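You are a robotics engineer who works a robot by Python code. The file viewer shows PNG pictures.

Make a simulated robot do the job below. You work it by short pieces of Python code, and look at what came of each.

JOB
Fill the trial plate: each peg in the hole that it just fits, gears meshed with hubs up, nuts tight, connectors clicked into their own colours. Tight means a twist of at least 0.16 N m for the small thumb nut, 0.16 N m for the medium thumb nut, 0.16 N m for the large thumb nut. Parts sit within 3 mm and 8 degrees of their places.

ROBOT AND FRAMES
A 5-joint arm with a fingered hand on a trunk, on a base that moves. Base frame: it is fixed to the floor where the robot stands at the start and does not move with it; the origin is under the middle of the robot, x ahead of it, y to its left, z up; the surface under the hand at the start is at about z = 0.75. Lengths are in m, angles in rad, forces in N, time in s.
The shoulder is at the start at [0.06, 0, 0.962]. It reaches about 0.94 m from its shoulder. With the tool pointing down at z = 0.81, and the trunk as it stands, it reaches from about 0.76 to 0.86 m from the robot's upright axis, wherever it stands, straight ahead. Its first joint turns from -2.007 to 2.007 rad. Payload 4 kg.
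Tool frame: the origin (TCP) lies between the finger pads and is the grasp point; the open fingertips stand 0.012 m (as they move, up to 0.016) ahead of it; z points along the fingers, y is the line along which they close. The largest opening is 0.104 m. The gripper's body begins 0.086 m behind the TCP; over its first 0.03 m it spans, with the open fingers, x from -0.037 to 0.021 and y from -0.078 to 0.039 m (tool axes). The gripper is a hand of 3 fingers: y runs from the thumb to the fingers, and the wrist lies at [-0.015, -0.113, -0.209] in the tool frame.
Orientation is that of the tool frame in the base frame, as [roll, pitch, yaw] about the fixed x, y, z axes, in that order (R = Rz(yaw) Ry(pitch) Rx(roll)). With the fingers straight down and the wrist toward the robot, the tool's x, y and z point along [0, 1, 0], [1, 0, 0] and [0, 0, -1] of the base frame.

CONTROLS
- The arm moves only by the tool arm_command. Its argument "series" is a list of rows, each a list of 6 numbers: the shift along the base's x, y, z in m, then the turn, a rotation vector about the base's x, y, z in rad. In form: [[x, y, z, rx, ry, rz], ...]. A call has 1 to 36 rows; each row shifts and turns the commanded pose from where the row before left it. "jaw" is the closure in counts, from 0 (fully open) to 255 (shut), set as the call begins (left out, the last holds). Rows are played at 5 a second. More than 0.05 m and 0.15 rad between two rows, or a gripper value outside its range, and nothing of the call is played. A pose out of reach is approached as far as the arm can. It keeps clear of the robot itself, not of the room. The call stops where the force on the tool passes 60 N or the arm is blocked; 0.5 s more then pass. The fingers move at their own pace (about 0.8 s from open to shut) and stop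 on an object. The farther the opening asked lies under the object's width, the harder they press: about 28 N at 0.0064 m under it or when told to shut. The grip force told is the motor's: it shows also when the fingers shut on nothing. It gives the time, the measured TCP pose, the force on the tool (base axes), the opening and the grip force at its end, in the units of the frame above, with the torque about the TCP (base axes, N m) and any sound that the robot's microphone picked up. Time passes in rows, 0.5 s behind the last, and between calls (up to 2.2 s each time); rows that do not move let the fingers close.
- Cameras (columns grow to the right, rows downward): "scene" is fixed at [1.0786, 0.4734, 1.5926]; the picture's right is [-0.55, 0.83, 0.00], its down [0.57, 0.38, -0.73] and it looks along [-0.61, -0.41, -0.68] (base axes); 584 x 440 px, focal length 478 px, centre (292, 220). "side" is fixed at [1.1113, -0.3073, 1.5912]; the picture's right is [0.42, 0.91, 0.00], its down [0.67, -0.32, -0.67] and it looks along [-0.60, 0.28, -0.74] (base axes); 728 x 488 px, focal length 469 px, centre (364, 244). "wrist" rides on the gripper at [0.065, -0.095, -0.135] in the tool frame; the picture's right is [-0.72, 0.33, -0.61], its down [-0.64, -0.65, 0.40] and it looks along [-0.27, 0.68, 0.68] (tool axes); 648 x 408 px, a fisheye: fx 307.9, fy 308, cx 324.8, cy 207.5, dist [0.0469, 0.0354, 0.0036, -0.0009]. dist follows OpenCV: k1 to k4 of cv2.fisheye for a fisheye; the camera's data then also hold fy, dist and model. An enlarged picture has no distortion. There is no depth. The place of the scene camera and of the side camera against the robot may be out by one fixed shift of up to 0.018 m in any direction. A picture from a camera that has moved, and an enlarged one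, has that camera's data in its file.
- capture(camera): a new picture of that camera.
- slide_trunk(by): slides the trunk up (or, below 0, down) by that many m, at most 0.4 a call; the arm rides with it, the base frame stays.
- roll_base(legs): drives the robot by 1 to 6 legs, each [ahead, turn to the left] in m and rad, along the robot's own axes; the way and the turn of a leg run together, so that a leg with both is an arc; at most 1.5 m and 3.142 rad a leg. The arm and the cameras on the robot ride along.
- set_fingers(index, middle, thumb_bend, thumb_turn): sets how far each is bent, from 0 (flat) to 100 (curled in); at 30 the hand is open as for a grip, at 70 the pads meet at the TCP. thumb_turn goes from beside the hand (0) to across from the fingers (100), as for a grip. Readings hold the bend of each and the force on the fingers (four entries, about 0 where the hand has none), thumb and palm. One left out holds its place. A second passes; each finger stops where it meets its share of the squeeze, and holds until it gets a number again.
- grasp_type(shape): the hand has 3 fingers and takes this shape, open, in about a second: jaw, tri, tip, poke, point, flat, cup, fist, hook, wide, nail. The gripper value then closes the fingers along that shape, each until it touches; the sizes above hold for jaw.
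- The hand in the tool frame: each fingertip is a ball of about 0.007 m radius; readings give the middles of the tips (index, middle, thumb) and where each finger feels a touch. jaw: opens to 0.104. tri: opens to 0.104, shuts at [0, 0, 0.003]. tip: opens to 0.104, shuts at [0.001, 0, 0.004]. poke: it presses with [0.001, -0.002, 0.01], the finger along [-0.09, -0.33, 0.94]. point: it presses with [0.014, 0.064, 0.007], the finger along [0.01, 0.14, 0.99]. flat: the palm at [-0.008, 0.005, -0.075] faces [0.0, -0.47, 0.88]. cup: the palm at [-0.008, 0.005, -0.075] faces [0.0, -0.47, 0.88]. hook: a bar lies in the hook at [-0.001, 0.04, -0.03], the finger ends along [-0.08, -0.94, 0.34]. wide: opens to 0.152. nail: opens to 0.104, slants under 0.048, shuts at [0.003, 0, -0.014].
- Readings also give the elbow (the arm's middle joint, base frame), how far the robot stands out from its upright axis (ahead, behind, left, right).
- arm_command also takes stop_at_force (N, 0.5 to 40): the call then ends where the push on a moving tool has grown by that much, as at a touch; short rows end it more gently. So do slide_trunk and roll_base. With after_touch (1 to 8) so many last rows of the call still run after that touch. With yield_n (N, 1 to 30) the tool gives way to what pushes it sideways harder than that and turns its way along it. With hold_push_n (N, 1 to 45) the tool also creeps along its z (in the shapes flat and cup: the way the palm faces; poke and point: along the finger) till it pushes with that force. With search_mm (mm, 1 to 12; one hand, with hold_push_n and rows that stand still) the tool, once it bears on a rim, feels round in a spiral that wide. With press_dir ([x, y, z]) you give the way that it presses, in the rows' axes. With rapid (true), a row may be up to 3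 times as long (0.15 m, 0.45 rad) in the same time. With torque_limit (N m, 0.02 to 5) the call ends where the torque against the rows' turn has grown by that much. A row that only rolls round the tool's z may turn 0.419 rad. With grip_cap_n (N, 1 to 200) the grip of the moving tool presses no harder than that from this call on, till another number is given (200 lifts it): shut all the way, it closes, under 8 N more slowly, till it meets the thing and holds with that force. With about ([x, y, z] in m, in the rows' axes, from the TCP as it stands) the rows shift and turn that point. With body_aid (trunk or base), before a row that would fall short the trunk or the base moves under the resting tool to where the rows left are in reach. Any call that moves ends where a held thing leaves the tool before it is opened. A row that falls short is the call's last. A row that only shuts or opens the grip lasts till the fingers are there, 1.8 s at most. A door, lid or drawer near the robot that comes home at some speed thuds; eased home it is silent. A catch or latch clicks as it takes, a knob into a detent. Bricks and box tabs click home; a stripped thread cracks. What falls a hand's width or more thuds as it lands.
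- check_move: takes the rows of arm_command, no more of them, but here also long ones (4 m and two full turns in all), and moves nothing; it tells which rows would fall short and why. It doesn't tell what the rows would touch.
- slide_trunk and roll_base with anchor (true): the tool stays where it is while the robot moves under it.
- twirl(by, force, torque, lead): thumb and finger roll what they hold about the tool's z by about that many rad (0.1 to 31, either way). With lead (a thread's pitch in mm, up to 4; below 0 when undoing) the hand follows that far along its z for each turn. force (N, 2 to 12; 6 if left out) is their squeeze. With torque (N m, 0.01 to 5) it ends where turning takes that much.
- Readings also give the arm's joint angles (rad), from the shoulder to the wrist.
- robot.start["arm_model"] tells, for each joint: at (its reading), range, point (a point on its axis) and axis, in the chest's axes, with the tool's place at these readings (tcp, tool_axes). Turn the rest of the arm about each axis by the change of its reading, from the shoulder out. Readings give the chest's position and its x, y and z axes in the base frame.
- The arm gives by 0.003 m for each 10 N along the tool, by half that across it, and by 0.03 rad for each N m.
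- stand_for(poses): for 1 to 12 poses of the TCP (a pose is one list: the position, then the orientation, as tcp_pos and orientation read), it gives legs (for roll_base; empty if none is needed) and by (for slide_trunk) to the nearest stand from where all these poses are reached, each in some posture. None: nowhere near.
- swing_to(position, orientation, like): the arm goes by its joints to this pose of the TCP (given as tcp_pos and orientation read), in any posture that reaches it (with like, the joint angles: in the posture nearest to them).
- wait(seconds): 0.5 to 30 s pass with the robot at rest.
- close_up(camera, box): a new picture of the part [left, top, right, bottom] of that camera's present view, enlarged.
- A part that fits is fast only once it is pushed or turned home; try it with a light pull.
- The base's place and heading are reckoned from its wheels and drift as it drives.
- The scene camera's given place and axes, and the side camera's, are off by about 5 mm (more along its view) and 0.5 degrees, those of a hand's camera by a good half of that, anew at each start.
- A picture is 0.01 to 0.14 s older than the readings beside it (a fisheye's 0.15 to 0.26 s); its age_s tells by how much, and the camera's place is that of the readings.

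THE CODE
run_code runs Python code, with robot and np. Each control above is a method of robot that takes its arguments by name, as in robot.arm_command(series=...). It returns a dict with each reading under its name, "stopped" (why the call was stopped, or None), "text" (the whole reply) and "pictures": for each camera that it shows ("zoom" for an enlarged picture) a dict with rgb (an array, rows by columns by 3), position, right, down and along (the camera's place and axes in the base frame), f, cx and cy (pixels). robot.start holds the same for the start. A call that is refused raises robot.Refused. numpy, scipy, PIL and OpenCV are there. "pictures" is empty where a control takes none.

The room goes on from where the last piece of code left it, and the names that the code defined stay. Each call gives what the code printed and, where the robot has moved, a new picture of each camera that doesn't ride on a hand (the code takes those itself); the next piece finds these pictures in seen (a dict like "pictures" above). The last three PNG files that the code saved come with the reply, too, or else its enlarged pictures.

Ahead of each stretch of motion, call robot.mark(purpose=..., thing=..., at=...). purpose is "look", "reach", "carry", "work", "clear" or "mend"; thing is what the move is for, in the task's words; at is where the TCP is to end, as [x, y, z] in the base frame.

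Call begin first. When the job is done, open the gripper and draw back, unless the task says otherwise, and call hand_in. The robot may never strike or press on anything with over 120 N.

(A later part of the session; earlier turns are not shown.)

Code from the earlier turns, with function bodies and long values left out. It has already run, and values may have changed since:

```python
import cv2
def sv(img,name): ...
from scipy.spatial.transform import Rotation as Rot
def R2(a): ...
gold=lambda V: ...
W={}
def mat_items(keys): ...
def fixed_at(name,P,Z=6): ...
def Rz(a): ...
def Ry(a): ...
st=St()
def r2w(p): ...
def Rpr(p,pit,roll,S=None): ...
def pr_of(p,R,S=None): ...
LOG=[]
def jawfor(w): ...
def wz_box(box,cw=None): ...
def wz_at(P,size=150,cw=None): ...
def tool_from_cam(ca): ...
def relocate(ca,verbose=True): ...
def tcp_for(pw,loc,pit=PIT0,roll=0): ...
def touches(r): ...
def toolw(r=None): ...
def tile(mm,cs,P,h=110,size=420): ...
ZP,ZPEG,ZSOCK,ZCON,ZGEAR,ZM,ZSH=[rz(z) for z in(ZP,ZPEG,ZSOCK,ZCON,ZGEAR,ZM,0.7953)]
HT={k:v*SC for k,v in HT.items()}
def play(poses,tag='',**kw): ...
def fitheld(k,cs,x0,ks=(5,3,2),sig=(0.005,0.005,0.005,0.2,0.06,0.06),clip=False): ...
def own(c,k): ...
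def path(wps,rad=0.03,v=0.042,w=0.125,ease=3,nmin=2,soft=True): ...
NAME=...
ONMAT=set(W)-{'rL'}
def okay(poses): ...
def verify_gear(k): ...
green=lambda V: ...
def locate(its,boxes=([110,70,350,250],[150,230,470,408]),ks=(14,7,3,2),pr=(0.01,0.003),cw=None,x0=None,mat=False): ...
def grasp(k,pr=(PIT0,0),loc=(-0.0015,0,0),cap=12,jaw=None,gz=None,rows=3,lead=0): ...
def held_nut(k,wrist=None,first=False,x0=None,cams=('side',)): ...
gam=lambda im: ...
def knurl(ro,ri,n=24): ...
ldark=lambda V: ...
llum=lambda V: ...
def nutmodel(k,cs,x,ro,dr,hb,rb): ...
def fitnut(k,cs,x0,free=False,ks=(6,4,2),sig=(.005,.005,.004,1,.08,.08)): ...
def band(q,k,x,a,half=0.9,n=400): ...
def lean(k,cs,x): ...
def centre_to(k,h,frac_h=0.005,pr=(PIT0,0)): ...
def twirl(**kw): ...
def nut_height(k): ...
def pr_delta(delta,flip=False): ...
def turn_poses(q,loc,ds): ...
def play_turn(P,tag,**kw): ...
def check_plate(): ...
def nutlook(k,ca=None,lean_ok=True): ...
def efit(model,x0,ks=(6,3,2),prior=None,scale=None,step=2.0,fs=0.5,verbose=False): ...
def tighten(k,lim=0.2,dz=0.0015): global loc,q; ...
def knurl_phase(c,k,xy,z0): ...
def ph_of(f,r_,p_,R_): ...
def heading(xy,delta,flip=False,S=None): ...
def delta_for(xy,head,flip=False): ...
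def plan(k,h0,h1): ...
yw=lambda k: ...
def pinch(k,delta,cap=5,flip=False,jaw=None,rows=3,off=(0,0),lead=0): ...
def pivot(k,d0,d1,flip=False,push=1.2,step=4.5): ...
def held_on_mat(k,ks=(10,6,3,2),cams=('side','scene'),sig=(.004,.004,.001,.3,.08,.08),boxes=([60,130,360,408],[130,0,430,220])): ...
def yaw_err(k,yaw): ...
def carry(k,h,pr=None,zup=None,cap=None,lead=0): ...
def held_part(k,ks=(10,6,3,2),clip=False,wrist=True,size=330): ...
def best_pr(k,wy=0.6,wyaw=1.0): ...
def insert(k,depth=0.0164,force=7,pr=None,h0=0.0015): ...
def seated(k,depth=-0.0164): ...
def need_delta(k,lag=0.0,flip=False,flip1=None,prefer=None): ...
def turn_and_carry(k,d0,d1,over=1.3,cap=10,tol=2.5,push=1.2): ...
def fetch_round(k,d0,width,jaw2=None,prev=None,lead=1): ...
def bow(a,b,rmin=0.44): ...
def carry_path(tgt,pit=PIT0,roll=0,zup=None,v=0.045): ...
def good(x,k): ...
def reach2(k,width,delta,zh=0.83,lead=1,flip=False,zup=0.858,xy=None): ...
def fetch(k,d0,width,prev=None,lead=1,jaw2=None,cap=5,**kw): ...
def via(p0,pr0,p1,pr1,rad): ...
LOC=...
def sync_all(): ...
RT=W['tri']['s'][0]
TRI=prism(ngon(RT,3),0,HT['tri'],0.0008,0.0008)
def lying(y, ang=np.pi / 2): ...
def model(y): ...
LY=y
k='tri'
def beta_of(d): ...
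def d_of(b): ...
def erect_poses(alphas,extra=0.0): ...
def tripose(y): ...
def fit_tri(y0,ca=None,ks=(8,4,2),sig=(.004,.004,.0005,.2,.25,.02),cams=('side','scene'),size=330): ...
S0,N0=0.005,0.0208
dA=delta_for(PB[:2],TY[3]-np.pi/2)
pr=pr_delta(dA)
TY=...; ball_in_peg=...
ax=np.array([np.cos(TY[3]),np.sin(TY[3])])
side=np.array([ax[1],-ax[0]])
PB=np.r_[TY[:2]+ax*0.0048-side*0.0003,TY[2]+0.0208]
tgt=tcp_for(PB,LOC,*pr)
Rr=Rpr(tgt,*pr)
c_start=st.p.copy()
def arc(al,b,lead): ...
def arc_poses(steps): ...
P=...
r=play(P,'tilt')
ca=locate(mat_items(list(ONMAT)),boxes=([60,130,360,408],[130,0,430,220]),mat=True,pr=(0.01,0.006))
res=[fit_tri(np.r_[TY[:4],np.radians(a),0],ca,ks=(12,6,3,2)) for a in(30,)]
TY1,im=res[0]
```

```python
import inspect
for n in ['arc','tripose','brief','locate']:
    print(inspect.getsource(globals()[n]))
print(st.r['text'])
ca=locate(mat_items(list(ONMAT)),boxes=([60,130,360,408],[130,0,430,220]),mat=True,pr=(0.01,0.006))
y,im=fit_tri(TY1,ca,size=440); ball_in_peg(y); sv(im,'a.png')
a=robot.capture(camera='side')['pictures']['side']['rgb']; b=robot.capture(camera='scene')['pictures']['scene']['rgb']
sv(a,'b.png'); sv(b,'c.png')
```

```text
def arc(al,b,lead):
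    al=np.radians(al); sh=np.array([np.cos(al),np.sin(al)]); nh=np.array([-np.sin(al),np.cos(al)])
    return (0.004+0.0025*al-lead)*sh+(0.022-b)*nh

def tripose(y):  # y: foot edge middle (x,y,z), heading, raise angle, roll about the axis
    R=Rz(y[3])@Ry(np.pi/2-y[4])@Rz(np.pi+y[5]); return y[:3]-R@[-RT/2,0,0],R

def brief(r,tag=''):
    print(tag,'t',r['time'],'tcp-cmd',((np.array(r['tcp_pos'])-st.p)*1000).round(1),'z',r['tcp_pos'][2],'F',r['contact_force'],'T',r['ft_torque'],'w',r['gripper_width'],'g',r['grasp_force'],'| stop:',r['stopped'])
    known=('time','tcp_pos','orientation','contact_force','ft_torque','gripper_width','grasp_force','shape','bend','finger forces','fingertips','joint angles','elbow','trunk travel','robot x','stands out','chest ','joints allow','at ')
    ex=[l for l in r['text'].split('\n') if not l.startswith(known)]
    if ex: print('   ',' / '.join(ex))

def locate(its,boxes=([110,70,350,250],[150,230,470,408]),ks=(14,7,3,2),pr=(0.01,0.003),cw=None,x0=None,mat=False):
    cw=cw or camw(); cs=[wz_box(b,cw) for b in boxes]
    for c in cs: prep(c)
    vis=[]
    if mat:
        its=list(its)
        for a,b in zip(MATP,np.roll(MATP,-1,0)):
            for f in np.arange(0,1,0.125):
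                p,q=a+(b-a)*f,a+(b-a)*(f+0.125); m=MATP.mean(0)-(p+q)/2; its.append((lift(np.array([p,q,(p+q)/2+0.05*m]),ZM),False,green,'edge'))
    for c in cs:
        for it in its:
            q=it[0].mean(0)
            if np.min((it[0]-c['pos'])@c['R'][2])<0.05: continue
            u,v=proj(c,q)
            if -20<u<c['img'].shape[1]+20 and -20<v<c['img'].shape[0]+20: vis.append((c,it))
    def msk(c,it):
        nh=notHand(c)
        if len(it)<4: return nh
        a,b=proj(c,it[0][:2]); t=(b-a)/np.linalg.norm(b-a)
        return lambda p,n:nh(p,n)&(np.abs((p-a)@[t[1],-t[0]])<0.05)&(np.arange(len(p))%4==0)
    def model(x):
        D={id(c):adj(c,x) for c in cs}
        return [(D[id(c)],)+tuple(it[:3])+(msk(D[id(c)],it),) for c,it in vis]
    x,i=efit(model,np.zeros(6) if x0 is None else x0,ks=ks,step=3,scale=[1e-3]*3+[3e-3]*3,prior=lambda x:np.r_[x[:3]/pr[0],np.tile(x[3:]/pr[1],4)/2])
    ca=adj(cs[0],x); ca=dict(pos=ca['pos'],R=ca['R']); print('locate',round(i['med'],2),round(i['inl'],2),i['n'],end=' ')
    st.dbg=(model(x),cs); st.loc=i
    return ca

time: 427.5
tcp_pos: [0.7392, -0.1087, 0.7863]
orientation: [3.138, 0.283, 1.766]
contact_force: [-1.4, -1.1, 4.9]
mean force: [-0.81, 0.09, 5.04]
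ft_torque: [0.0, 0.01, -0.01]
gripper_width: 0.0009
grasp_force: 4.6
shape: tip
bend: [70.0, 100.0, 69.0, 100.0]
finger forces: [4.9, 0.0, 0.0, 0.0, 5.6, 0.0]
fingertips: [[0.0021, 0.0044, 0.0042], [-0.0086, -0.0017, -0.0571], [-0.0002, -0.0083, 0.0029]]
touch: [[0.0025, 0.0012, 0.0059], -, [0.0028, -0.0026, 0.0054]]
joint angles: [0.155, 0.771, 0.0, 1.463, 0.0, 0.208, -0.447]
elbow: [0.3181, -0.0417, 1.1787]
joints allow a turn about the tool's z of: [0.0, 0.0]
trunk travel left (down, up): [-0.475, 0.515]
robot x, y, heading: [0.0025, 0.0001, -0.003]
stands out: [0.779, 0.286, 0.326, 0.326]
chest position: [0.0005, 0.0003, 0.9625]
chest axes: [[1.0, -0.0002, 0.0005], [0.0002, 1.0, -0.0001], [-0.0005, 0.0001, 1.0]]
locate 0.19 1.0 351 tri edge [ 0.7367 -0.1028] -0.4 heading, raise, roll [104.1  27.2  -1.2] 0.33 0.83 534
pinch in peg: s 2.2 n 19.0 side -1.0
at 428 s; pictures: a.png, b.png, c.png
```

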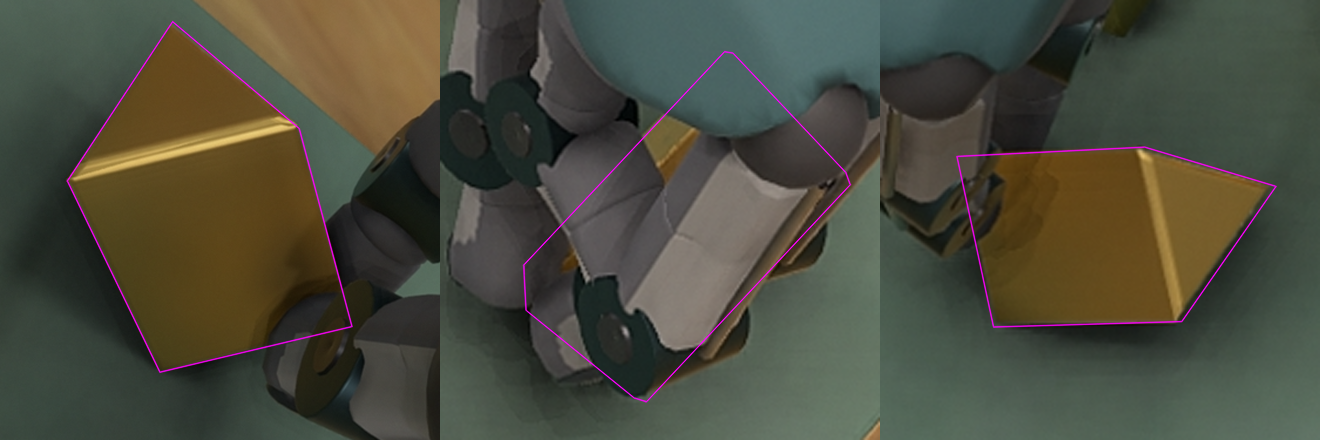

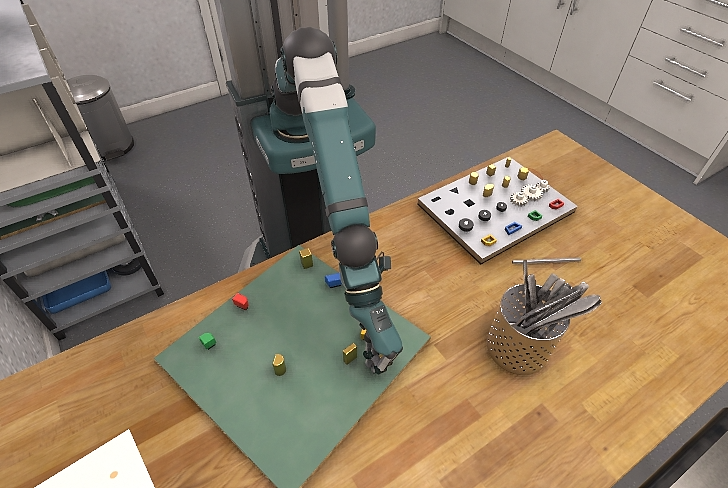

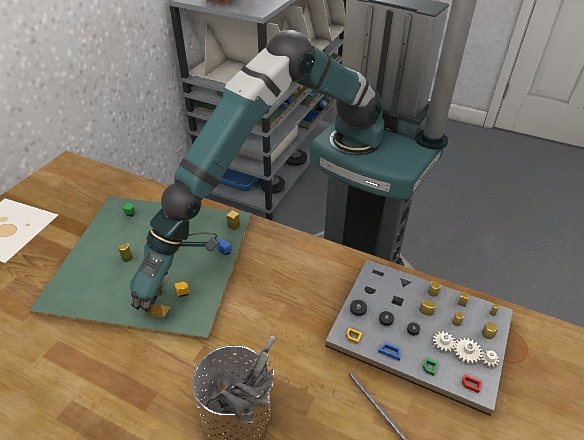

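```python
P=arc_poses([(38,4.2,1.5),(42,4.1,1.5),(46,4.0,1.4),(50,3.85,1.3),(54,3.7,1.2),(57,3.6,1.1)]); P+=P[-1:]*2
robot.mark(purpose='mend',thing=NAME['tri'],at=list(P[-1][0]))
r=play(P,'tilt'); touches(r)
ca=locate(mat_items(list(ONMAT)),boxes=([60,130,360,408],[130,0,430,220]),mat=True,pr=(0.01,0.006))
y0=TY1.copy(); y0[4]=np.radians(50)
y,im=fit_tri(y0,ca,size=440,ks=(14,8,4,2)); ball_in_peg(y); sv(im,'a.png'); TY2=y
```

```text
tilt t 429.2 tcp-cmd [1.1 0.6 1.8] z 0.7832 F [-0.9, -2.2, 4.7] T [0.03, 0.01, 0.0] w 0.0 g 5.1 | stop: None
    mean force: [-0.26, -1.71, 5.2] / touch: [[0.0049, 0.0012, 0.0043], -, [0.0023, -0.0031, 0.004]]
   tips [[0.0022, 0.0059, 0.0039], [-0.0086, -0.0017, -0.0571], [-0.0002, -0.0083, 0.0029]] ff [4.2, 0.0, 0.0, 0.0, 5.5, 0.0] bend [70.0, 100.0, 70.0, 100.0]
locate 0.19 1.0 352 tri edge [ 0.7369 -0.1023] -0.9 heading, raise, roll [104.7  47.4  -1.7] 0.45 0.67 494
pinch in peg: s 3.3 n 20.4 side -1.4
at 429 s; pictures: scene, side, a.png
```

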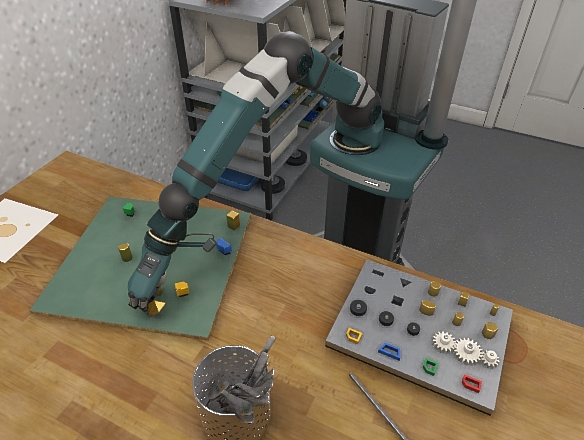

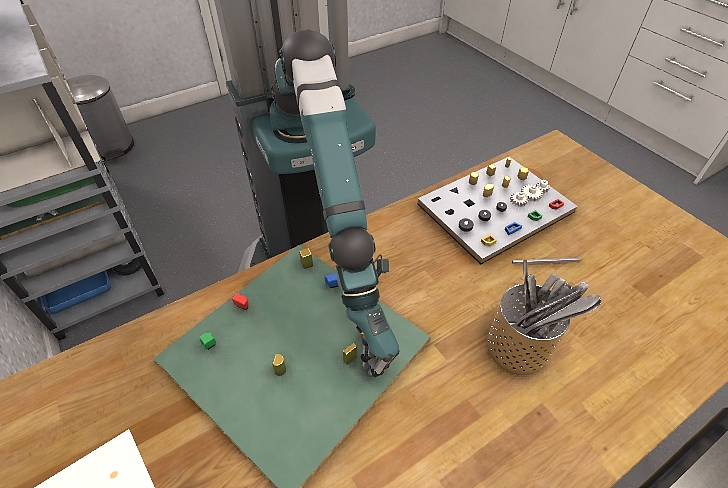

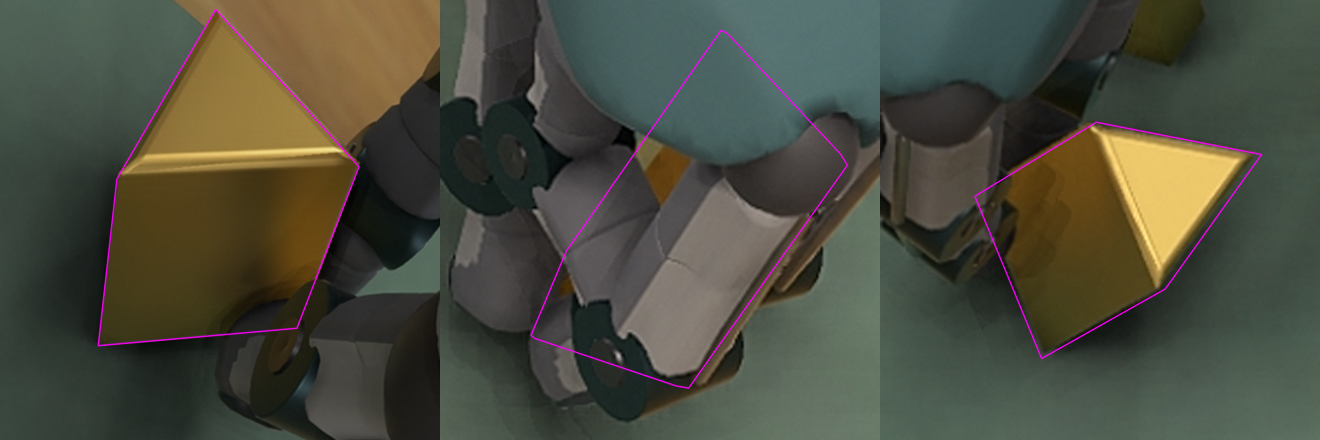

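```python
P=arc_poses([(60,3.5,1.1),(65,3.35,1.0),(70,3.15,1.0),(75,3.0,0.9),(80,2.85,0.8),(84,2.75,0.7),(87,2.6,0.5)]); P+=P[-1:]*2
print([round((r2w(p+R@LOC)[2]-ZM)*1000,1) for p,R in P])
robot.mark(purpose='mend',thing=NAME['tri'],at=list(P[-1][0]))
r=play(P,'tilt'); touches(r)
ca=locate(mat_items(list(ONMAT)),boxes=([60,130,360,408],[130,0,430,220]),mat=True,pr=(0.01,0.006))
y0=TY2.copy(); y0[4]=np.radians(76)
y,im=fit_tri(y0,ca,size=440,ks=(14,8,4,2)); ball_in_peg(y); sv(im,'a.png'); TY3=y
```

```text
[np.float64(14.7), np.float64(13.9), np.float64(12.8), np.float64(11.8), np.float64(10.6), np.float64(9.7), np.float64(9.0), np.float64(9.0), np.float64(9.0)]
tilt t 431.1 tcp-cmd [ 2.1  0.5 -0.3] z 0.7748 F [-0.3, -1.5, -0.2] T [0.04, -0.02, 0.0] w 0.0006 g 2.9 | stop: None
    mean force: [0.09, -0.56, 1.48] / touch: [[0.0038, 0.0006, 0.0054], -, [0.0044, -0.0051, 0.0054]]
   tips [[0.001, 0.0051, 0.0038], [-0.0086, -0.003, -0.0553], [0.0012, -0.0076, 0.0034]] ff [1.9, 0.0, 0.0, 0.0, 2.7, 0.0] bend [70.0, 98.0, 69.0, 100.0]
locate 0.23 1.0 377 tri edge [ 0.7363 -0.0994] -0.4 heading, raise, roll [106.2  75.7  -2.9] 0.34 0.8 382
pinch in peg: s 3.6 n 23.9 side -1.9
at 431 s; pictures: scene, side, a.png
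```

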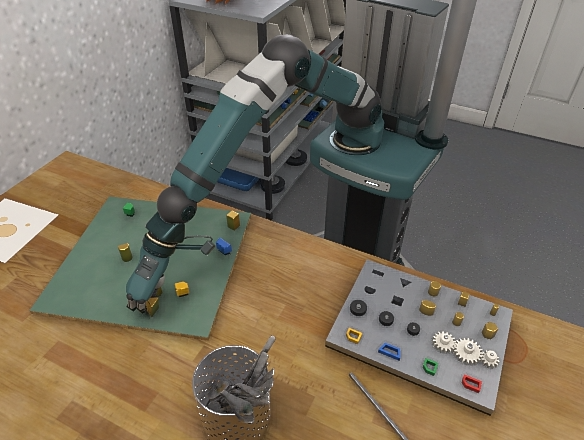

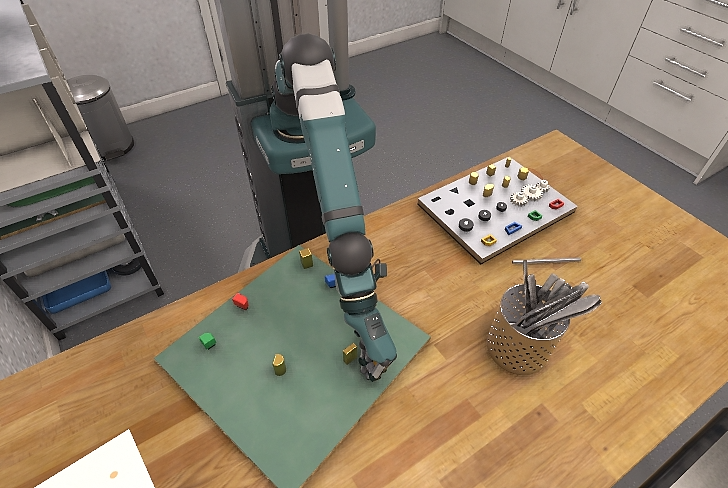

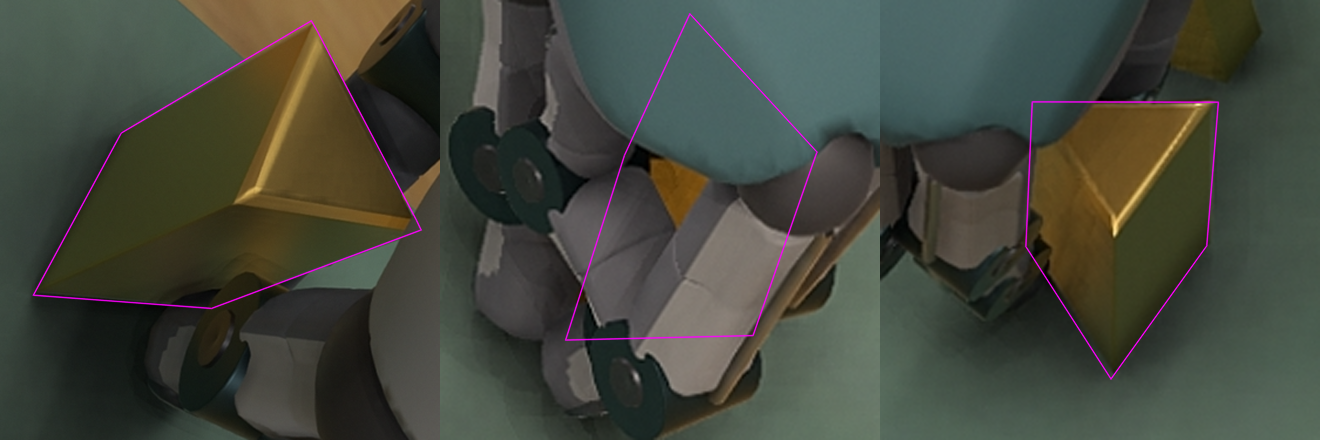

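```python
p=st.p+st.R[:,1]*0.003+[0,0,0.0005]
P=[(st.p.copy(),st.R.copy()),(p,Rpr(p,*pr)),(p,Rpr(p,*pr)),(p,Rpr(p,*pr))]
robot.mark(purpose='mend',thing=NAME['tri'],at=list(p))
r=play(P,'settle',jaw=jawfor(0.016)); touches(r)
ca=locate(mat_items(list(ONMAT)),boxes=([60,130,360,408],[130,0,430,220]),mat=True,pr=(0.01,0.006))
y0=TY3.copy(); y0[4]=np.radians(90); y0[5]=0
y,im=fit_tri(y0,ca,size=440,ks=(14,8,4,2)); ball_in_peg(y); sv(im,'a.png'); TY4=y
```

```text
settle t 433.0 tcp-cmd [ 0.6  0.7 -1.7] z 0.7739 F [-1.3, -0.9, -0.5] T [0.02, 0.0, 0.01] w 0.0176 g 2.9 | stop: None
    mean force: [-0.14, -0.14, 2.12]
   tips [[0.0008, 0.0132, 0.0038], [-0.009, -0.0029, -0.0453], [-0.0003, -0.0151, 0.0024]] ff [0.0, 0.3, 0.0, 0.0, 0.1, 0.1] bend [65.0, 92.0, 63.0, 100.0]
locate 0.27 1.0 376 tri edge [ 0.7371 -0.0992] -0.1 heading, raise, roll [99.4 89.6 -0.2] 0.41 0.79 384
pinch in peg: s 9.5 n 22.5 side 1.8
at 433 s; pictures: scene, side, a.png
```

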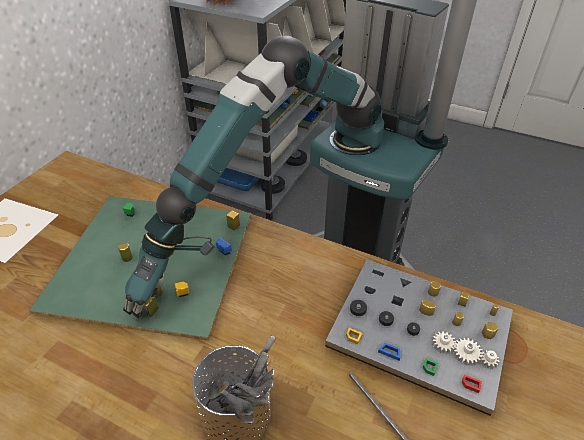

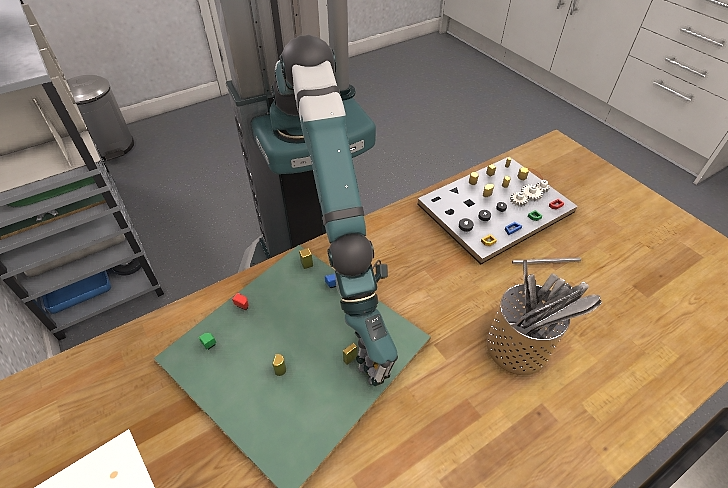

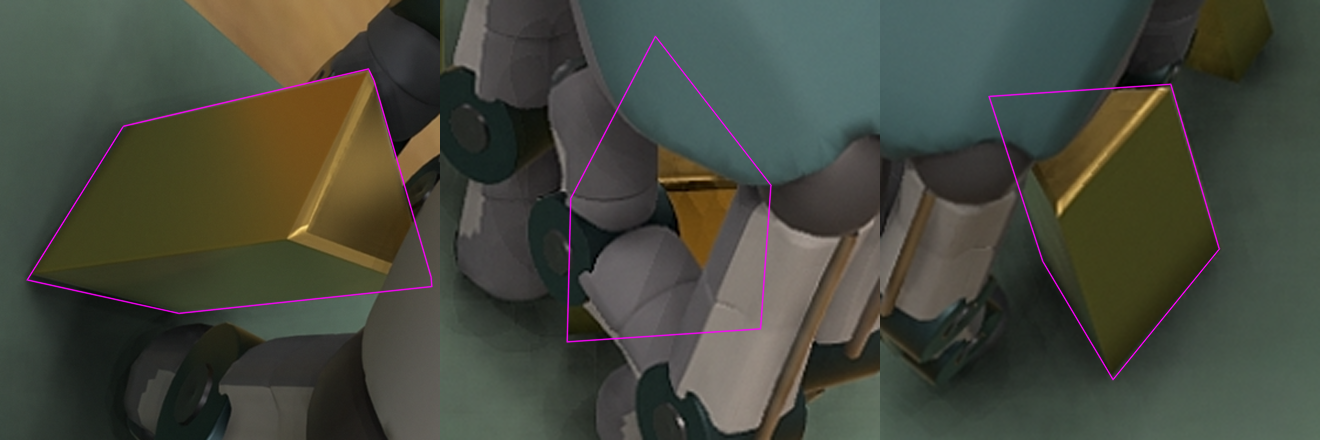

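```python
for tag,r_,p_,R_ in LOG[-40:]:
    print(tag,r_['time'],r_['gripper_width'],r_['bend'],r_['fingertips'][1],r_['finger forces'],r_.get('mean force'),r_.get('touch'))
print(st.r['text'])
z=robot.close_up(camera='side',box=[340,330,410,400])['pictures']['zoom']['rgb']; z2=robot.close_up(camera='scene',box=[105,265,185,335])['pictures']['zoom']['rgb']
w=robot.capture(camera='wrist')['pictures']['wrist']['rgb']
sv(z,'a.png'); sv(z2,'b.png'); sv(cv2.resize(w,None,fx=2,fy=2),'c.png')
```

```text
reach 287.8 0.0451 [52.0, 93.0, 53.0, 100.0] [-0.0081, -0.0042, -0.0467] [0.0, 0.0, 0.1, 0.0, 0.0, 0.0] None None
down 289.3 0.0451 [52.0, 93.0, 53.0, 100.0] [-0.0081, -0.0042, -0.0467] [0.0, 0.1, 0.0, 0.2, 0.0, 0.0] None None
close 291.2 0.0268 [59.0, 99.0, 59.0, 100.0] [-0.0088, -0.0031, -0.0559] [10.2, 0.1, 0.1, 0.0, 10.0, 0.1] [0.2, -0.04, 0.48] [[-0.0006, 0.0161, 0.0045], None, [-0.0004, -0.0182, 0.0024]]
carry 295.1 0.0259 [59.0, 100.0, 59.0, 100.0] [-0.0087, -0.0018, -0.0584] [8.9, 0.1, 0.1, 0.1, 9.0, 0.0] None [[-0.0011, 0.0157, 0.0039], None, [0.0005, -0.0185, 0.0023]]
centre 296.2 0.0259 [59.0, 100.0, 59.0, 100.0] [-0.0087, -0.0018, -0.0584] [8.9, 0.0, 0.0, 0.1, 9.0, 0.1] None [[-0.0007, 0.0156, 0.0046], None, [0.0003, -0.0179, 0.0028]]
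press 298.7 0.0269 [59.0, 100.0, 58.0, 100.0] [-0.0088, -0.0021, -0.0593] [9.5, 0.0, 0.1, 0.0, 10.2, 0.0] [0.33, -0.43, 0.46] [[-0.0011, 0.0171, 0.0041], None, [-0.001, -0.0165, 0.0024]]
twirl 347.5 0.0275 [59.0, 100.0, 58.0, 100.0] [-0.0088, -0.0031, -0.0583] [12.9, 0.1, 0.0, 0.1, 9.1, 0.1] [0.92, 1.07, 4.02] [[-0.0001, 0.017, 0.0062], None, [-0.0003, -0.0179, 0.0036]]
squeeze 348.3 0.0252 [60.0, 100.0, 58.0, 100.0] [-0.0081, -0.0021, -0.0583] [24.8, 0.0, 0.0, 0.1, 23.6, 0.1] [1.16, -0.29, -1.19] [[-0.002, 0.0163, 0.0034], None, [-0.0005, -0.0186, 0.0035]]
tighten 349.6 0.0238 [60.0, 100.0, 58.0, 100.0] [-0.0085, -0.0023, -0.0579] [26.7, 0.1, 0.0, 0.1, 23.1, 0.0] None [[-0.0011, 0.0163, 0.0038], None, [-0.0012, -0.0176, 0.002]]
reach 354.7 0.0443 [52.0, 93.0, 52.0, 100.0] [-0.0088, -0.0039, -0.0466] [0.0, 0.0, 0.1, 0.0, 0.0, 0.0] None None
down 356.0 0.0239 [61.0, 93.0, 62.0, 100.0] [-0.0088, -0.0039, -0.0466] [0.1, 0.1, 0.0, 0.0, 0.0, 0.0] None None
close 357.9 0.0049 [66.0, 99.0, 68.0, 100.0] [-0.0093, -0.0026, -0.056] [10.0, 0.0, 0.1, 0.1, 10.2, 0.0] [0.09, 0.05, 0.18] [[0.0021, 0.0067, 0.0049], None, [0.0011, -0.005, 0.0033]]
carry 362.5 0.0035 [66.0, 100.0, 68.0, 100.0] [-0.0081, -0.0023, -0.0591] [9.3, 0.0, 0.0, 0.0, 9.7, 0.0] None [[0.0015, 0.0064, 0.0054], None, [0.0026, -0.0066, 0.0037]]
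insert 365.8 0.0035 [66.0, 100.0, 68.0, 100.0] [-0.0081, -0.0023, -0.0591] [10.3, 0.0, 0.0, 0.0, 10.8, 0.0] None [[0.0017, 0.0063, 0.0051], None, [0.001, -0.0062, 0.0033]]
reach 371.2 0.0314 [57.0, 93.0, 57.0, 100.0] [-0.0086, -0.0037, -0.0473] [0.1, 0.0, 0.0, 0.0, 0.0, 0.0] None None
down 372.3 0.0314 [57.0, 93.0, 57.0, 100.0] [-0.0086, -0.0037, -0.0473] [0.0, 0.0, 0.0, 0.0, 0.1, 0.0] None None
close 374.4 0.0118 [66.0, 98.0, 64.0, 100.0] [-0.01, -0.0033, -0.0549] [9.9, 0.1, 0.0, 0.0, 9.8, 0.1] [0.1, 0.02, -0.17] [[0.0003, 0.0061, 0.0043], None, [-0.0006, -0.0103, 0.003]]
carry 378.6 0.0119 [67.0, 100.0, 64.0, 100.0] [-0.0087, -0.0021, -0.059] [9.5, 0.0, 0.1, 0.0, 9.4, 0.0] None [[0.0007, 0.0066, 0.0038], None, [0.0003, -0.0095, 0.0025]]
insert 381.8 0.0124 [67.0, 100.0, 63.0, 100.0] [-0.0087, -0.0021, -0.059] [9.8, 0.0, 0.1, 0.0, 11.1, 0.0] None [[0.001, 0.0062, 0.0038], None, [-0.0002, -0.0101, 0.0033]]
reach 387.9 0.0327 [57.0, 93.0, 57.0, 100.0] [-0.0085, -0.0032, -0.0476] [0.0, 0.0, 0.1, 0.2, 0.0, 0.1] [-0.01, -0.27, -0.31] None
down 388.9 0.0327 [57.0, 93.0, 57.0, 100.0] [-0.0085, -0.0032, -0.0476] [0.0, 0.0, 0.0, 0.0, 0.0, 0.0] None None
close 390.9 0.014 [65.0, 98.0, 63.0, 100.0] [-0.0083, -0.0031, -0.0537] [4.3, 0.0, 0.0, 0.0, 4.1, 0.0] [0.43, 0.19, 0.21] [[0.0014, 0.0072, 0.0042], None, [-0.0004, -0.0107, 0.0029]]
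pivot 395.1 0.0145 [65.0, 100.0, 63.0, 100.0] [-0.0082, -0.0021, -0.0575] [5.0, 0.1, 0.0, 0.0, 4.4, 0.0] None [[-0.0007, 0.0077, 0.0039], None, [0.0016, -0.0114, 0.0027]]
pivot 396.1 0.0145 [65.0, 100.0, 63.0, 100.0] [-0.0082, -0.0021, -0.0575] [5.0, 0.0, 0.1, 0.0, 4.3, 0.0] None [[-0.0001, 0.0065, 0.0033], None, [0.0004, -0.0115, 0.0024]]
carry 401.1 0.0115 [65.0, 100.0, 64.0, 100.0] [-0.0078, -0.0014, -0.0593] [9.0, 0.1, 0.1, 0.0, 9.1, 0.0] None [[0.0011, 0.0079, 0.0038], None, [0.0017, -0.0104, 0.0031]]
insert 404.2 0.0116 [65.0, 100.0, 64.0, 100.0] [-0.0078, -0.0014, -0.0593] [9.0, 0.0, 0.1, 0.1, 9.9, 0.0] None [[0.0012, 0.0082, 0.0038], None, [0.0008, -0.0106, 0.0029]]
reach 409.9 0.0334 [56.0, 93.0, 57.0, 100.0] [-0.0089, -0.0044, -0.0464] [0.0, 0.0, 0.0, 0.1, 0.0, 0.0] [-0.18, 0.2, -0.04] None
down 411.0 0.0334 [56.0, 93.0, 57.0, 100.0] [-0.0089, -0.0044, -0.0464] [0.0, 0.0, 0.1, 0.0, 0.0, 0.0] None None
close 412.7 0.0167 [63.0, 98.0, 62.0, 100.0] [-0.0088, -0.0044, -0.0543] [5.6, 0.0, 0.0, 0.1, 5.4, 0.1] [-0.07, -0.08, 0.12] [[-0.0004, 0.0099, 0.0038], None, [0.0006, -0.0124, 0.0031]]
pivot 414.4 0.0034 [68.0, 93.0, 67.0, 100.0] [-0.0085, -0.0043, -0.0481] [0.1, 0.0, 0.0, 0.0, 0.0, 0.1] None None
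down 416.2 0.0293 [59.0, 93.0, 60.0, 100.0] [-0.0088, -0.0041, -0.0469] [0.0, 0.1, 0.0, 0.0, 0.0, 0.0] None None
close 417.9 0.0128 [66.0, 98.0, 64.0, 100.0] [-0.0084, -0.0039, -0.0543] [4.5, 0.0, 0.1, 0.1, 4.7, 0.0] [-0.2, -0.02, 0.69] [[0.0012, 0.0072, 0.0062], None, [0.0011, -0.0095, 0.0054]]
raise 420.2 0.0012 [71.0, 98.0, 72.0, 100.0] [-0.0071, -0.0028, -0.0543] [0.0, 0.1, 0.0, 0.0, 0.0, 0.0] None None
down 422.9 0.0159 [63.0, 93.0, 64.0, 100.0] [-0.0095, -0.0031, -0.0467] [0.1, 0.1, 0.0, 0.0, 0.1, 0.0] None None
close 424.1 0.0035 [70.0, 95.0, 68.0, 100.0] [-0.0094, -0.0032, -0.0502] [3.2, 0.1, 0.1, 0.1, 3.9, 0.0] [-0.11, -0.04, 0.43] [[0.0022, 0.0006, 0.0072], None, [0.001, -0.0023, 0.0056]]
load 425.4 0.0009 [70.0, 100.0, 69.0, 100.0] [-0.0086, -0.0017, -0.0571] [5.3, 0.0, 0.1, 0.0, 5.4, 0.0] [-0.28, 0.16, 5.24] [[0.0017, 0.0013, 0.0064], None, [0.0011, -0.0026, 0.005]]
tilt 427.5 0.0009 [70.0, 100.0, 69.0, 100.0] [-0.0086, -0.0017, -0.0571] [4.9, 0.0, 0.0, 0.0, 5.6, 0.0] [-0.81, 0.09, 5.04] [[0.0025, 0.0012, 0.0059], None, [0.0028, -0.0026, 0.0054]]
tilt 429.2 0.0 [70.0, 100.0, 70.0, 100.0] [-0.0086, -0.0017, -0.0571] [4.2, 0.0, 0.0, 0.0, 5.5, 0.0] [-0.26, -1.71, 5.2] [[0.0049, 0.0012, 0.0043], None, [0.0023, -0.0031, 0.004]]
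tilt 431.1 0.0006 [70.0, 98.0, 69.0, 100.0] [-0.0086, -0.003, -0.0553] [1.9, 0.0, 0.0, 0.0, 2.7, 0.0] [0.09, -0.56, 1.48] [[0.0038, 0.0006, 0.0054], None, [0.0044, -0.0051, 0.0054]]
settle 433.0 0.0176 [65.0, 92.0, 63.0, 100.0] [-0.009, -0.0029, -0.0453] [0.0, 0.3, 0.0, 0.0, 0.1, 0.1] [-0.14, -0.14, 2.12] None
time: 433.0
tcp_pos: [0.7443, -0.1199, 0.7739]
orientation: [3.139, 0.282, 1.751]
contact_force: [-1.3, -0.9, -0.5]
mean force: [-0.14, -0.14, 2.12]
ft_torque: [0.02, 0.0, 0.01]
gripper_width: 0.0176
grasp_force: 2.9
shape: tip
bend: [65.0, 92.0, 63.0, 100.0]
finger forces: [0.0, 0.3, 0.0, 0.0, 0.1, 0.1]
fingertips: [[0.0008, 0.0132, 0.0038], [-0.009, -0.0029, -0.0453], [-0.0003, -0.0151, 0.0024]]
joint angles: [0.171, 0.808, 0.0, 1.431, 0.0, 0.206, -0.447]
elbow: [0.3251, -0.0458, 1.1718]
joints allow a turn about the tool's z of: [0.0, 0.0]
trunk travel left (down, up): [-0.475, 0.515]
robot x, y, heading: [0.0025, 0.0001, -0.003]
stands out: [0.788, 0.286, 0.326, 0.326]
chest position: [0.0009, 0.0003, 0.9625]
chest axes: [[1.0, 0.0, 0.0], [0.0, 1.0, -0.0001], [0.0, 0.0001, 1.0]]
at 433 s; pictures: a.png, b.png, c.png
```

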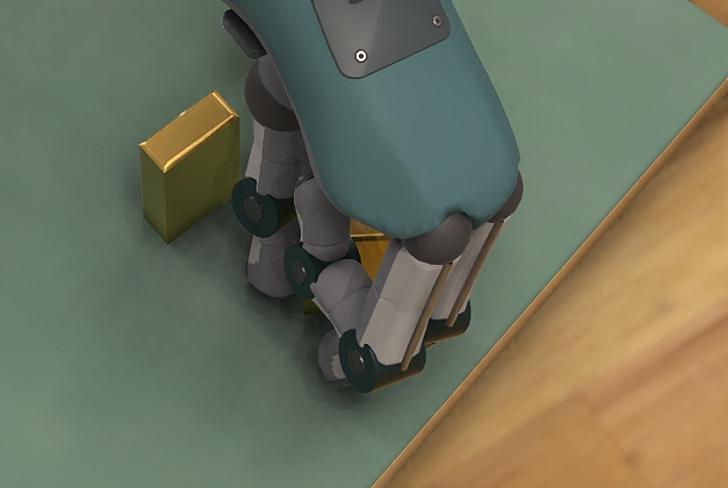

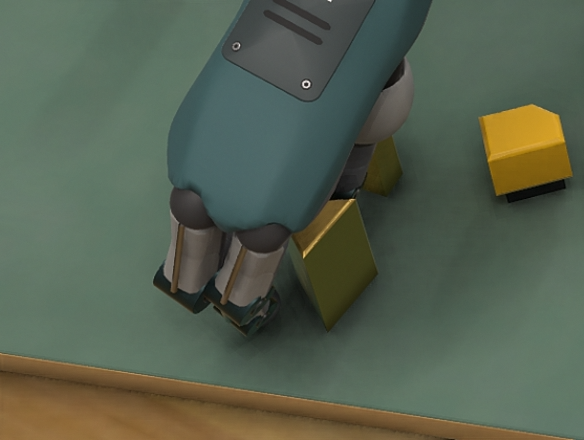

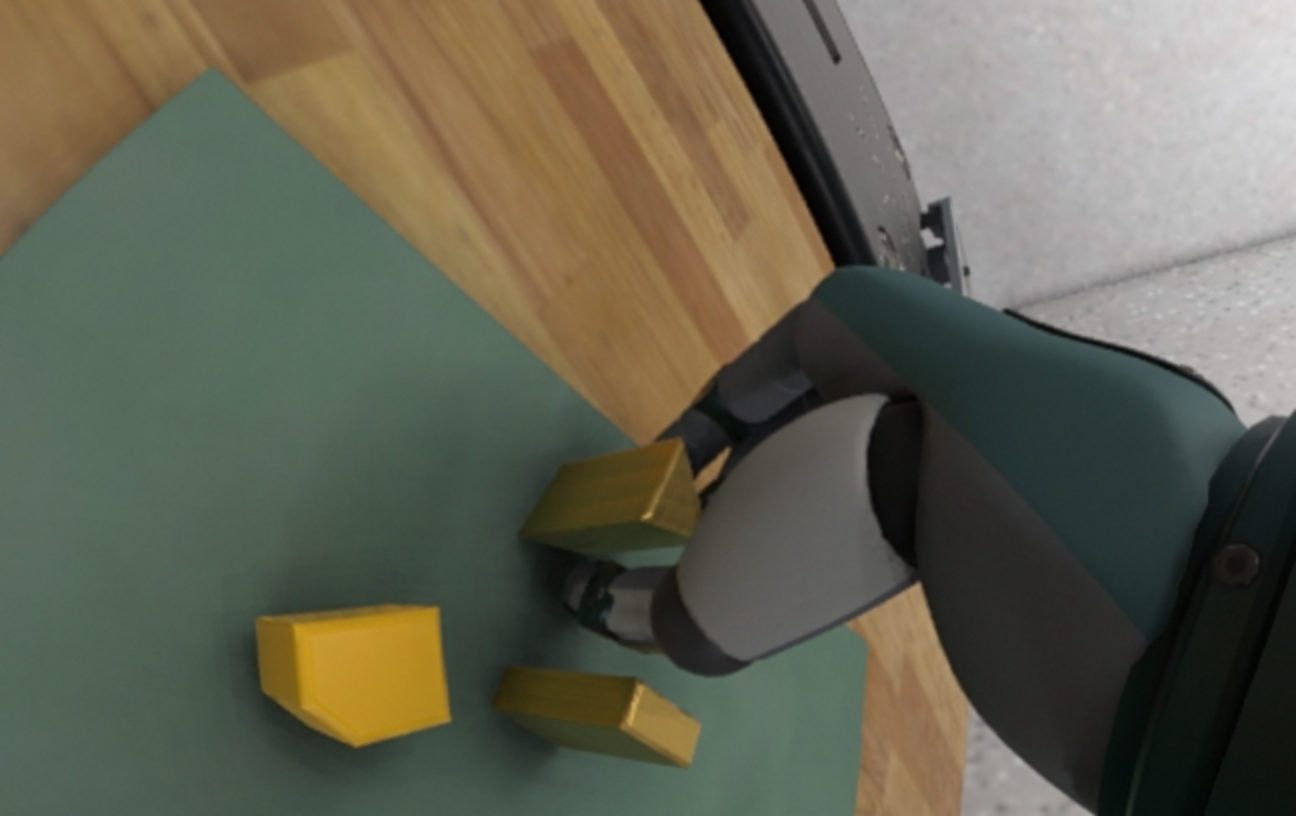

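```python
p_,R_=tripose(TY4); W['tri']['xy']=p_[:2].copy(); W['tri']['yaw']=np.arctan2(R_[1,0],R_[0,0]); print(W['tri'],np.degrees(W['tri']['yaw']))
pw,Rw=toolw(); THB=np.array([-0.0003,-0.0151,0.0024]); IDX=np.array([0.0008,0.0132,0.0038])
pc,Rc=tool_from_cam(ca); print('tool by camera minus by command',((pc-pw)*1000).round(1))
def inpeg(q,xy,yaw): return R2(yaw).T@(q[:2]-xy)
for n_,v in(('thumb',THB),('index',IDX)):
    q=pc+Rc@v; print(n_,(inpeg(q,W['tri']['xy'],W['tri']['yaw'])*1000).round(1),round((q[2]-ZM)*1000,1))
def nearest(b,rr=1.2):
    V=np.array([[np.cos(a),np.sin(a)] for a in np.radians([0,120,240])])*(15.5-2*rr); best=None
    for A,B in zip(V,np.roll(V,-1,0)):
        t=np.clip((b-A)@(B-A)/((B-A)@(B-A)),0,1); q=A+t*(B-A); d=np.linalg.norm(b-q)
        if best is None or d<best[0]: best=(d,q)
    d,q=best; n=(q-b)/d; return d-rr-7,q-n*rr,n
def simpush(xy,yaw,pts,c,mu=0.5):
    xy=np.array(xy,float); out=[]
    for a,b in zip(pts[:-1],pts[1:]):
        m=max(1,int(np.linalg.norm(b-a)/0.05))
        for i in range(1,m+1):
            q=a+(b-a)*i/m; Rm=R2(yaw); g,r,n=nearest(Rm.T@(q-xy))
            if g>=0: continue
            v=Rm.T@(b-a); t=np.array([-n[1],n[0]]); rp=np.array([-r[1],r[0]]); M=np.eye(2)+np.outer(rp,rp)/c**2
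            f=np.linalg.solve(M,v); fn,ft=f@n,f@t
            if fn<=0 or abs(ft)>mu*fn: f=n+mu*np.sign(ft)*t
            f=f*(-g)/((M@f)@n); xy=xy+Rm@f; yaw+=rp@f/c**2
        g,r,n=nearest(R2(yaw).T@(b-xy)); out.append((xy.round(1),round(np.degrees(yaw),1),round(np.linalg.norm(r-[15.5,0]),1),round(g,1)))
    return out
th0=(pc+Rc@THB)[:2]*1000; xy0=W['tri']['xy']*1000; yw0=W['tri']['yaw']
dirn=lambda a:np.array([np.cos(np.radians(a)),np.sin(np.radians(a))])
# touch point 6 mm from the corner, on the face toward the thumb
fd=R2(yw0)@dirn(210); nn=R2(yw0)@dirn(120); touch=xy0+R2(yw0)@[15.5,0]+fd*5.5-nn*7
print('thumb',th0,'to touch',touch-th0)
for h in(20,30,40):
    pts=[th0,touch,touch+5*dirn(h),touch+5*dirn(h)+5*dirn(h+10),touch+5*dirn(h)+5*dirn(h+10)+5*dirn(h+20),touch+5*dirn(h)+5*dirn(h+10)+5*dirn(h+20)+5*dirn(h+30)]
    for c in(8,12,15.5): print(h,c,[(o[1],o[2]) for o in simpush(xy0,yw0,pts,c)])
```

```text
{'xy': array([ 0.7383, -0.1068]), 'yaw': np.float64(-1.409548206780137), 's': array([0.0155])} -80.7611632687353
tool by camera minus by command [ 0.6  0.1 -0. ]
thumb [ 15.1 -10.6] 10.6
index [13.7 17.7] 9.1
thumb [ 730.3039 -123.3773] to touch [1.5988 1.099 ]
20 8 [(np.float64(-80.8), np.float64(5.5)), (np.float64(-64.6), np.float64(7.5)), (np.float64(-48.4), np.float64(9.5)), (np.float64(-32.8), np.float64(11.4)), (np.float64(-19.0), np.float64(12.9))]
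20 12 [(np.float64(-80.8), np.float64(5.5)), (np.float64(-69.8), np.float64(6.8)), (np.float64(-59.4), np.float64(8.1)), (np.float64(-49.7), np.float64(9.3)), (np.float64(-41.1), np.float64(10.3))]
20 15.5 [(np.float64(-80.8), np.float64(5.5)), (np.float64(-72.8), np.float64(6.5)), (np.float64(-65.4), np.float64(7.4)), (np.float64(-58.7), np.float64(8.2)), (np.float64(-52.8), np.float64(8.9))]
30 8 [(np.float64(-80.8), np.float64(5.5)), (np.float64(-66.0), np.float64(7.3)), (np.float64(-51.5), np.float64(9.1)), (np.float64(-37.8), np.float64(10.7)), (np.float64(-25.8), np.float64(12.2))]
30 12 [(np.float64(-80.8), np.float64(5.5)), (np.float64(-70.8), np.float64(6.7)), (np.float64(-61.5), np.float64(7.9)), (np.float64(-53.2), np.float64(8.9)), (np.float64(-46.1), np.float64(9.7))]
30 15.5 [(np.float64(-80.8), np.float64(5.5)), (np.float64(-73.5), np.float64(6.4)), (np.float64(-67.0), np.float64(7.2)), (np.float64(-61.3), np.float64(7.9)), (np.float64(-56.6), np.float64(8.5))]
40 8 [(np.float64(-80.8), np.float64(5.5)), (np.float64(-67.9), np.float64(7.1)), (np.float64(-55.7), np.float64(8.6)), (np.float64(-44.7), np.float64(9.9)), (np.float64(-35.5), np.float64(11.0))]
40 12 [(np.float64(-80.8), np.float64(5.5)), (np.float64(-72.1), np.float64(6.6)), (np.float64(-64.3), np.float64(7.5)), (np.float64(-57.8), np.float64(8.3)), (np.float64(-52.6), np.float64(8.9))]
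40 15.5 [(np.float64(-80.8), np.float64(5.5)), (np.float64(-74.5), np.float64(6.3)), (np.float64(-69.0), np.float64(6.9)), (np.float64(-64.6), np.float64(7.5)), (np.float64(-61.3), np.float64(7.9))]
at 433 s; pictures: none, as the robot has not moved
```

```python
pts=[th0]+[th0+d for d in np.cumsum([2.0*dirn(10),3*dirn(10),3*dirn(14),3*dirn(19),2*dirn(24)],0)]
for c in(8,12,15.5): print(c,[(float(o[1]),float(o[2])) for o in simpush(xy0,yw0,pts,c)])
p0=st.p.copy(); P=[]
for i,q in enumerate(pts[1:]):
    p=p0+np.r_[(q-th0)/1000,min(0.002,0.0015*(i+1))]; P.append((p,Rpr(p,*pr)))
P+=P[-1:]*2
robot.mark(purpose='mend',thing=NAME['tri'],at=list(P[-1][0]))
r=play(P,'nudge'); touches(r)
ca=locate(mat_items(list(ONMAT)),boxes=([60,130,360,408],[130,0,430,220]),mat=True,pr=(0.01,0.006))
def tri_up(x0,ca,ks=(14,8,4,2),size=440):
    x0=np.array(x0,float); mid=x0[:3]+[0,0,0.025]
    cs=([wz_at(mid,135,ca)] if ca else [])+[fixed_at(n,mid) for n in('side','scene')]
    x,i,mm=fitheld('tri',cs,x0,ks=ks,sig=(.005,.005,.0005,.3,.03,.03))
    print('tri',x[:2],'yaw',round(np.degrees(x[3]),1),'tilt',np.degrees(x[4:]).round(1),round(i['med'],2),round(i['inl'],2),i['n'])
    return x,tile(mm,cs,mid,h=125,size=size)
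o=simpush(xy0,yw0,pts,12)[-1]
x,im=tri_up(np.r_[o[0]/1000,ZM,np.radians(o[1]),0,0],ca); sv(im,'a.png')
```

```text
8 [(-80.8, 4.7), (-71.5, 5.7), (-61.4, 6.9), (-51.6, 7.8), (-45.3, 8.4)]
12 [(-80.8, 4.7), (-74.2, 5.4), (-67.3, 6.1), (-60.6, 6.9), (-56.1, 7.3)]
15.5 [(-80.8, 4.7), (-75.9, 5.1), (-70.8, 5.7), (-65.8, 6.3), (-62.5, 6.7)]
nudge t 433.7 tcp-cmd [ 0.8  0.9 -1.5] z 0.7741 F [0.0, 0.5, 0.9] T [0.0, 0.03, 0.0] w 0.017 g 0.0 | stop: stopped in row 1: the held thing left the tool; the commanded pose is now the measured one
    touch: [[0.0043, 0.0165, 0.0118], -, [0.004, -0.0188, 0.0125]] / stopped in row 1: the held thing left the tool; the commanded pose is now the measured one
   tips [[0.0011, 0.0156, 0.0041], [-0.0088, -0.003, -0.0471], [-0.0005, -0.0159, 0.0023]] ff [0.6, 0.4, 0.0, 0.0, 0.7, 0.0] bend [64.0, 93.0, 64.0, 100.0]
locate 0.24 1.0 380 fit 0.84 0.54 69 tri [ 0.7438 -0.1035] yaw -68.5 tilt [ 2.8 -0.4] 0.84 0.54 69
at 434 s; pictures: scene, side, a.png
```

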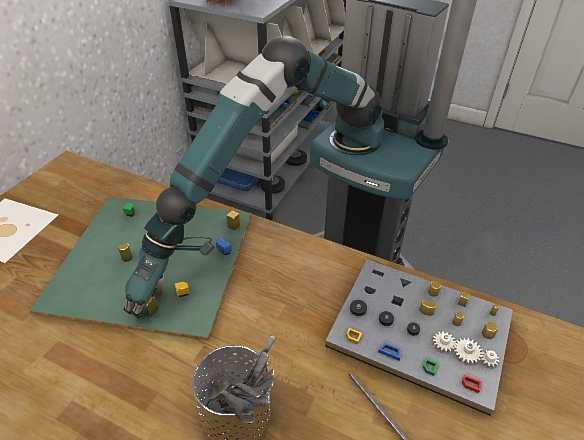

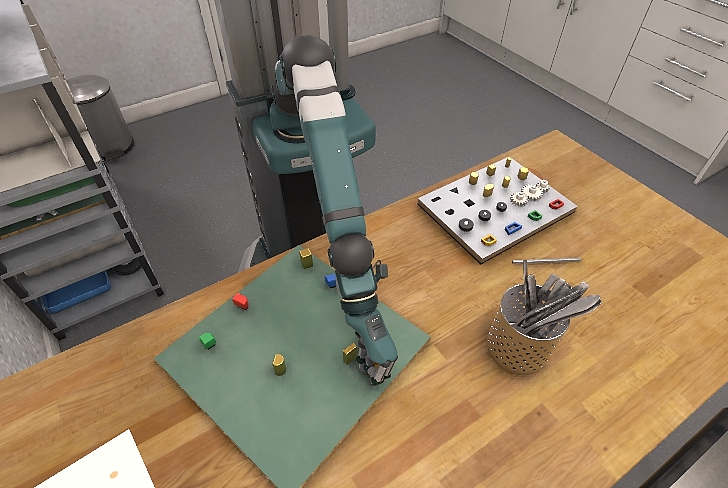

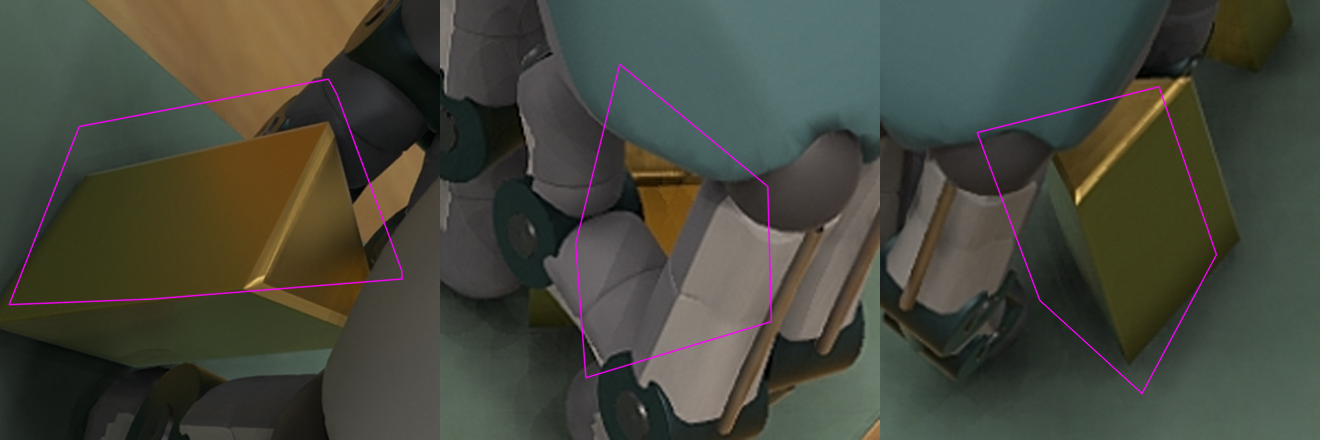

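```python
x,im=tri_up(np.r_[W['tri']['xy'],ZM,W['tri']['yaw'],0,0],ca,ks=(8,4,2)); sv(im,'a.png')
pw,Rw=toolw(); pc,Rc=tool_from_cam(ca); print('tool by camera minus by command',((pc-pw)*1000).round(1),np.degrees(Rot.from_matrix(Rc@Rw.T).as_rotvec()).round(2), st.t)
for n_,v in(('thumb',[-0.0005,-0.0159,0.0023]),('index',[0.0011,0.0156,0.0041]),('touch',[0.004,-0.0188,0.0125]),('touch',[0.0043,0.0165,0.0118])):
    q=pc+Rc@v; print(n_,(inpeg(q,x[:2],x[3])*1000).round(1),round((q[2]-ZM)*1000,1))
```

```text
fit 0.17 0.93 400 tri [ 0.7384 -0.1068] yaw -83.3 tilt [-0.1 -0.2] 0.17 0.93 400
tool by camera minus by command [0.8 0.3 0.1] [-0.27 -0.5   0.63] [-0.0007 -0.0008  0.0027]
thumb [ 15.6 -10.5] 10.8
index [12.4 20.8] 8.9
touch [ 14.4 -13.4] -0.2
touch [11.4 21.7] 0.6
at 434 s; pictures: a.png
```

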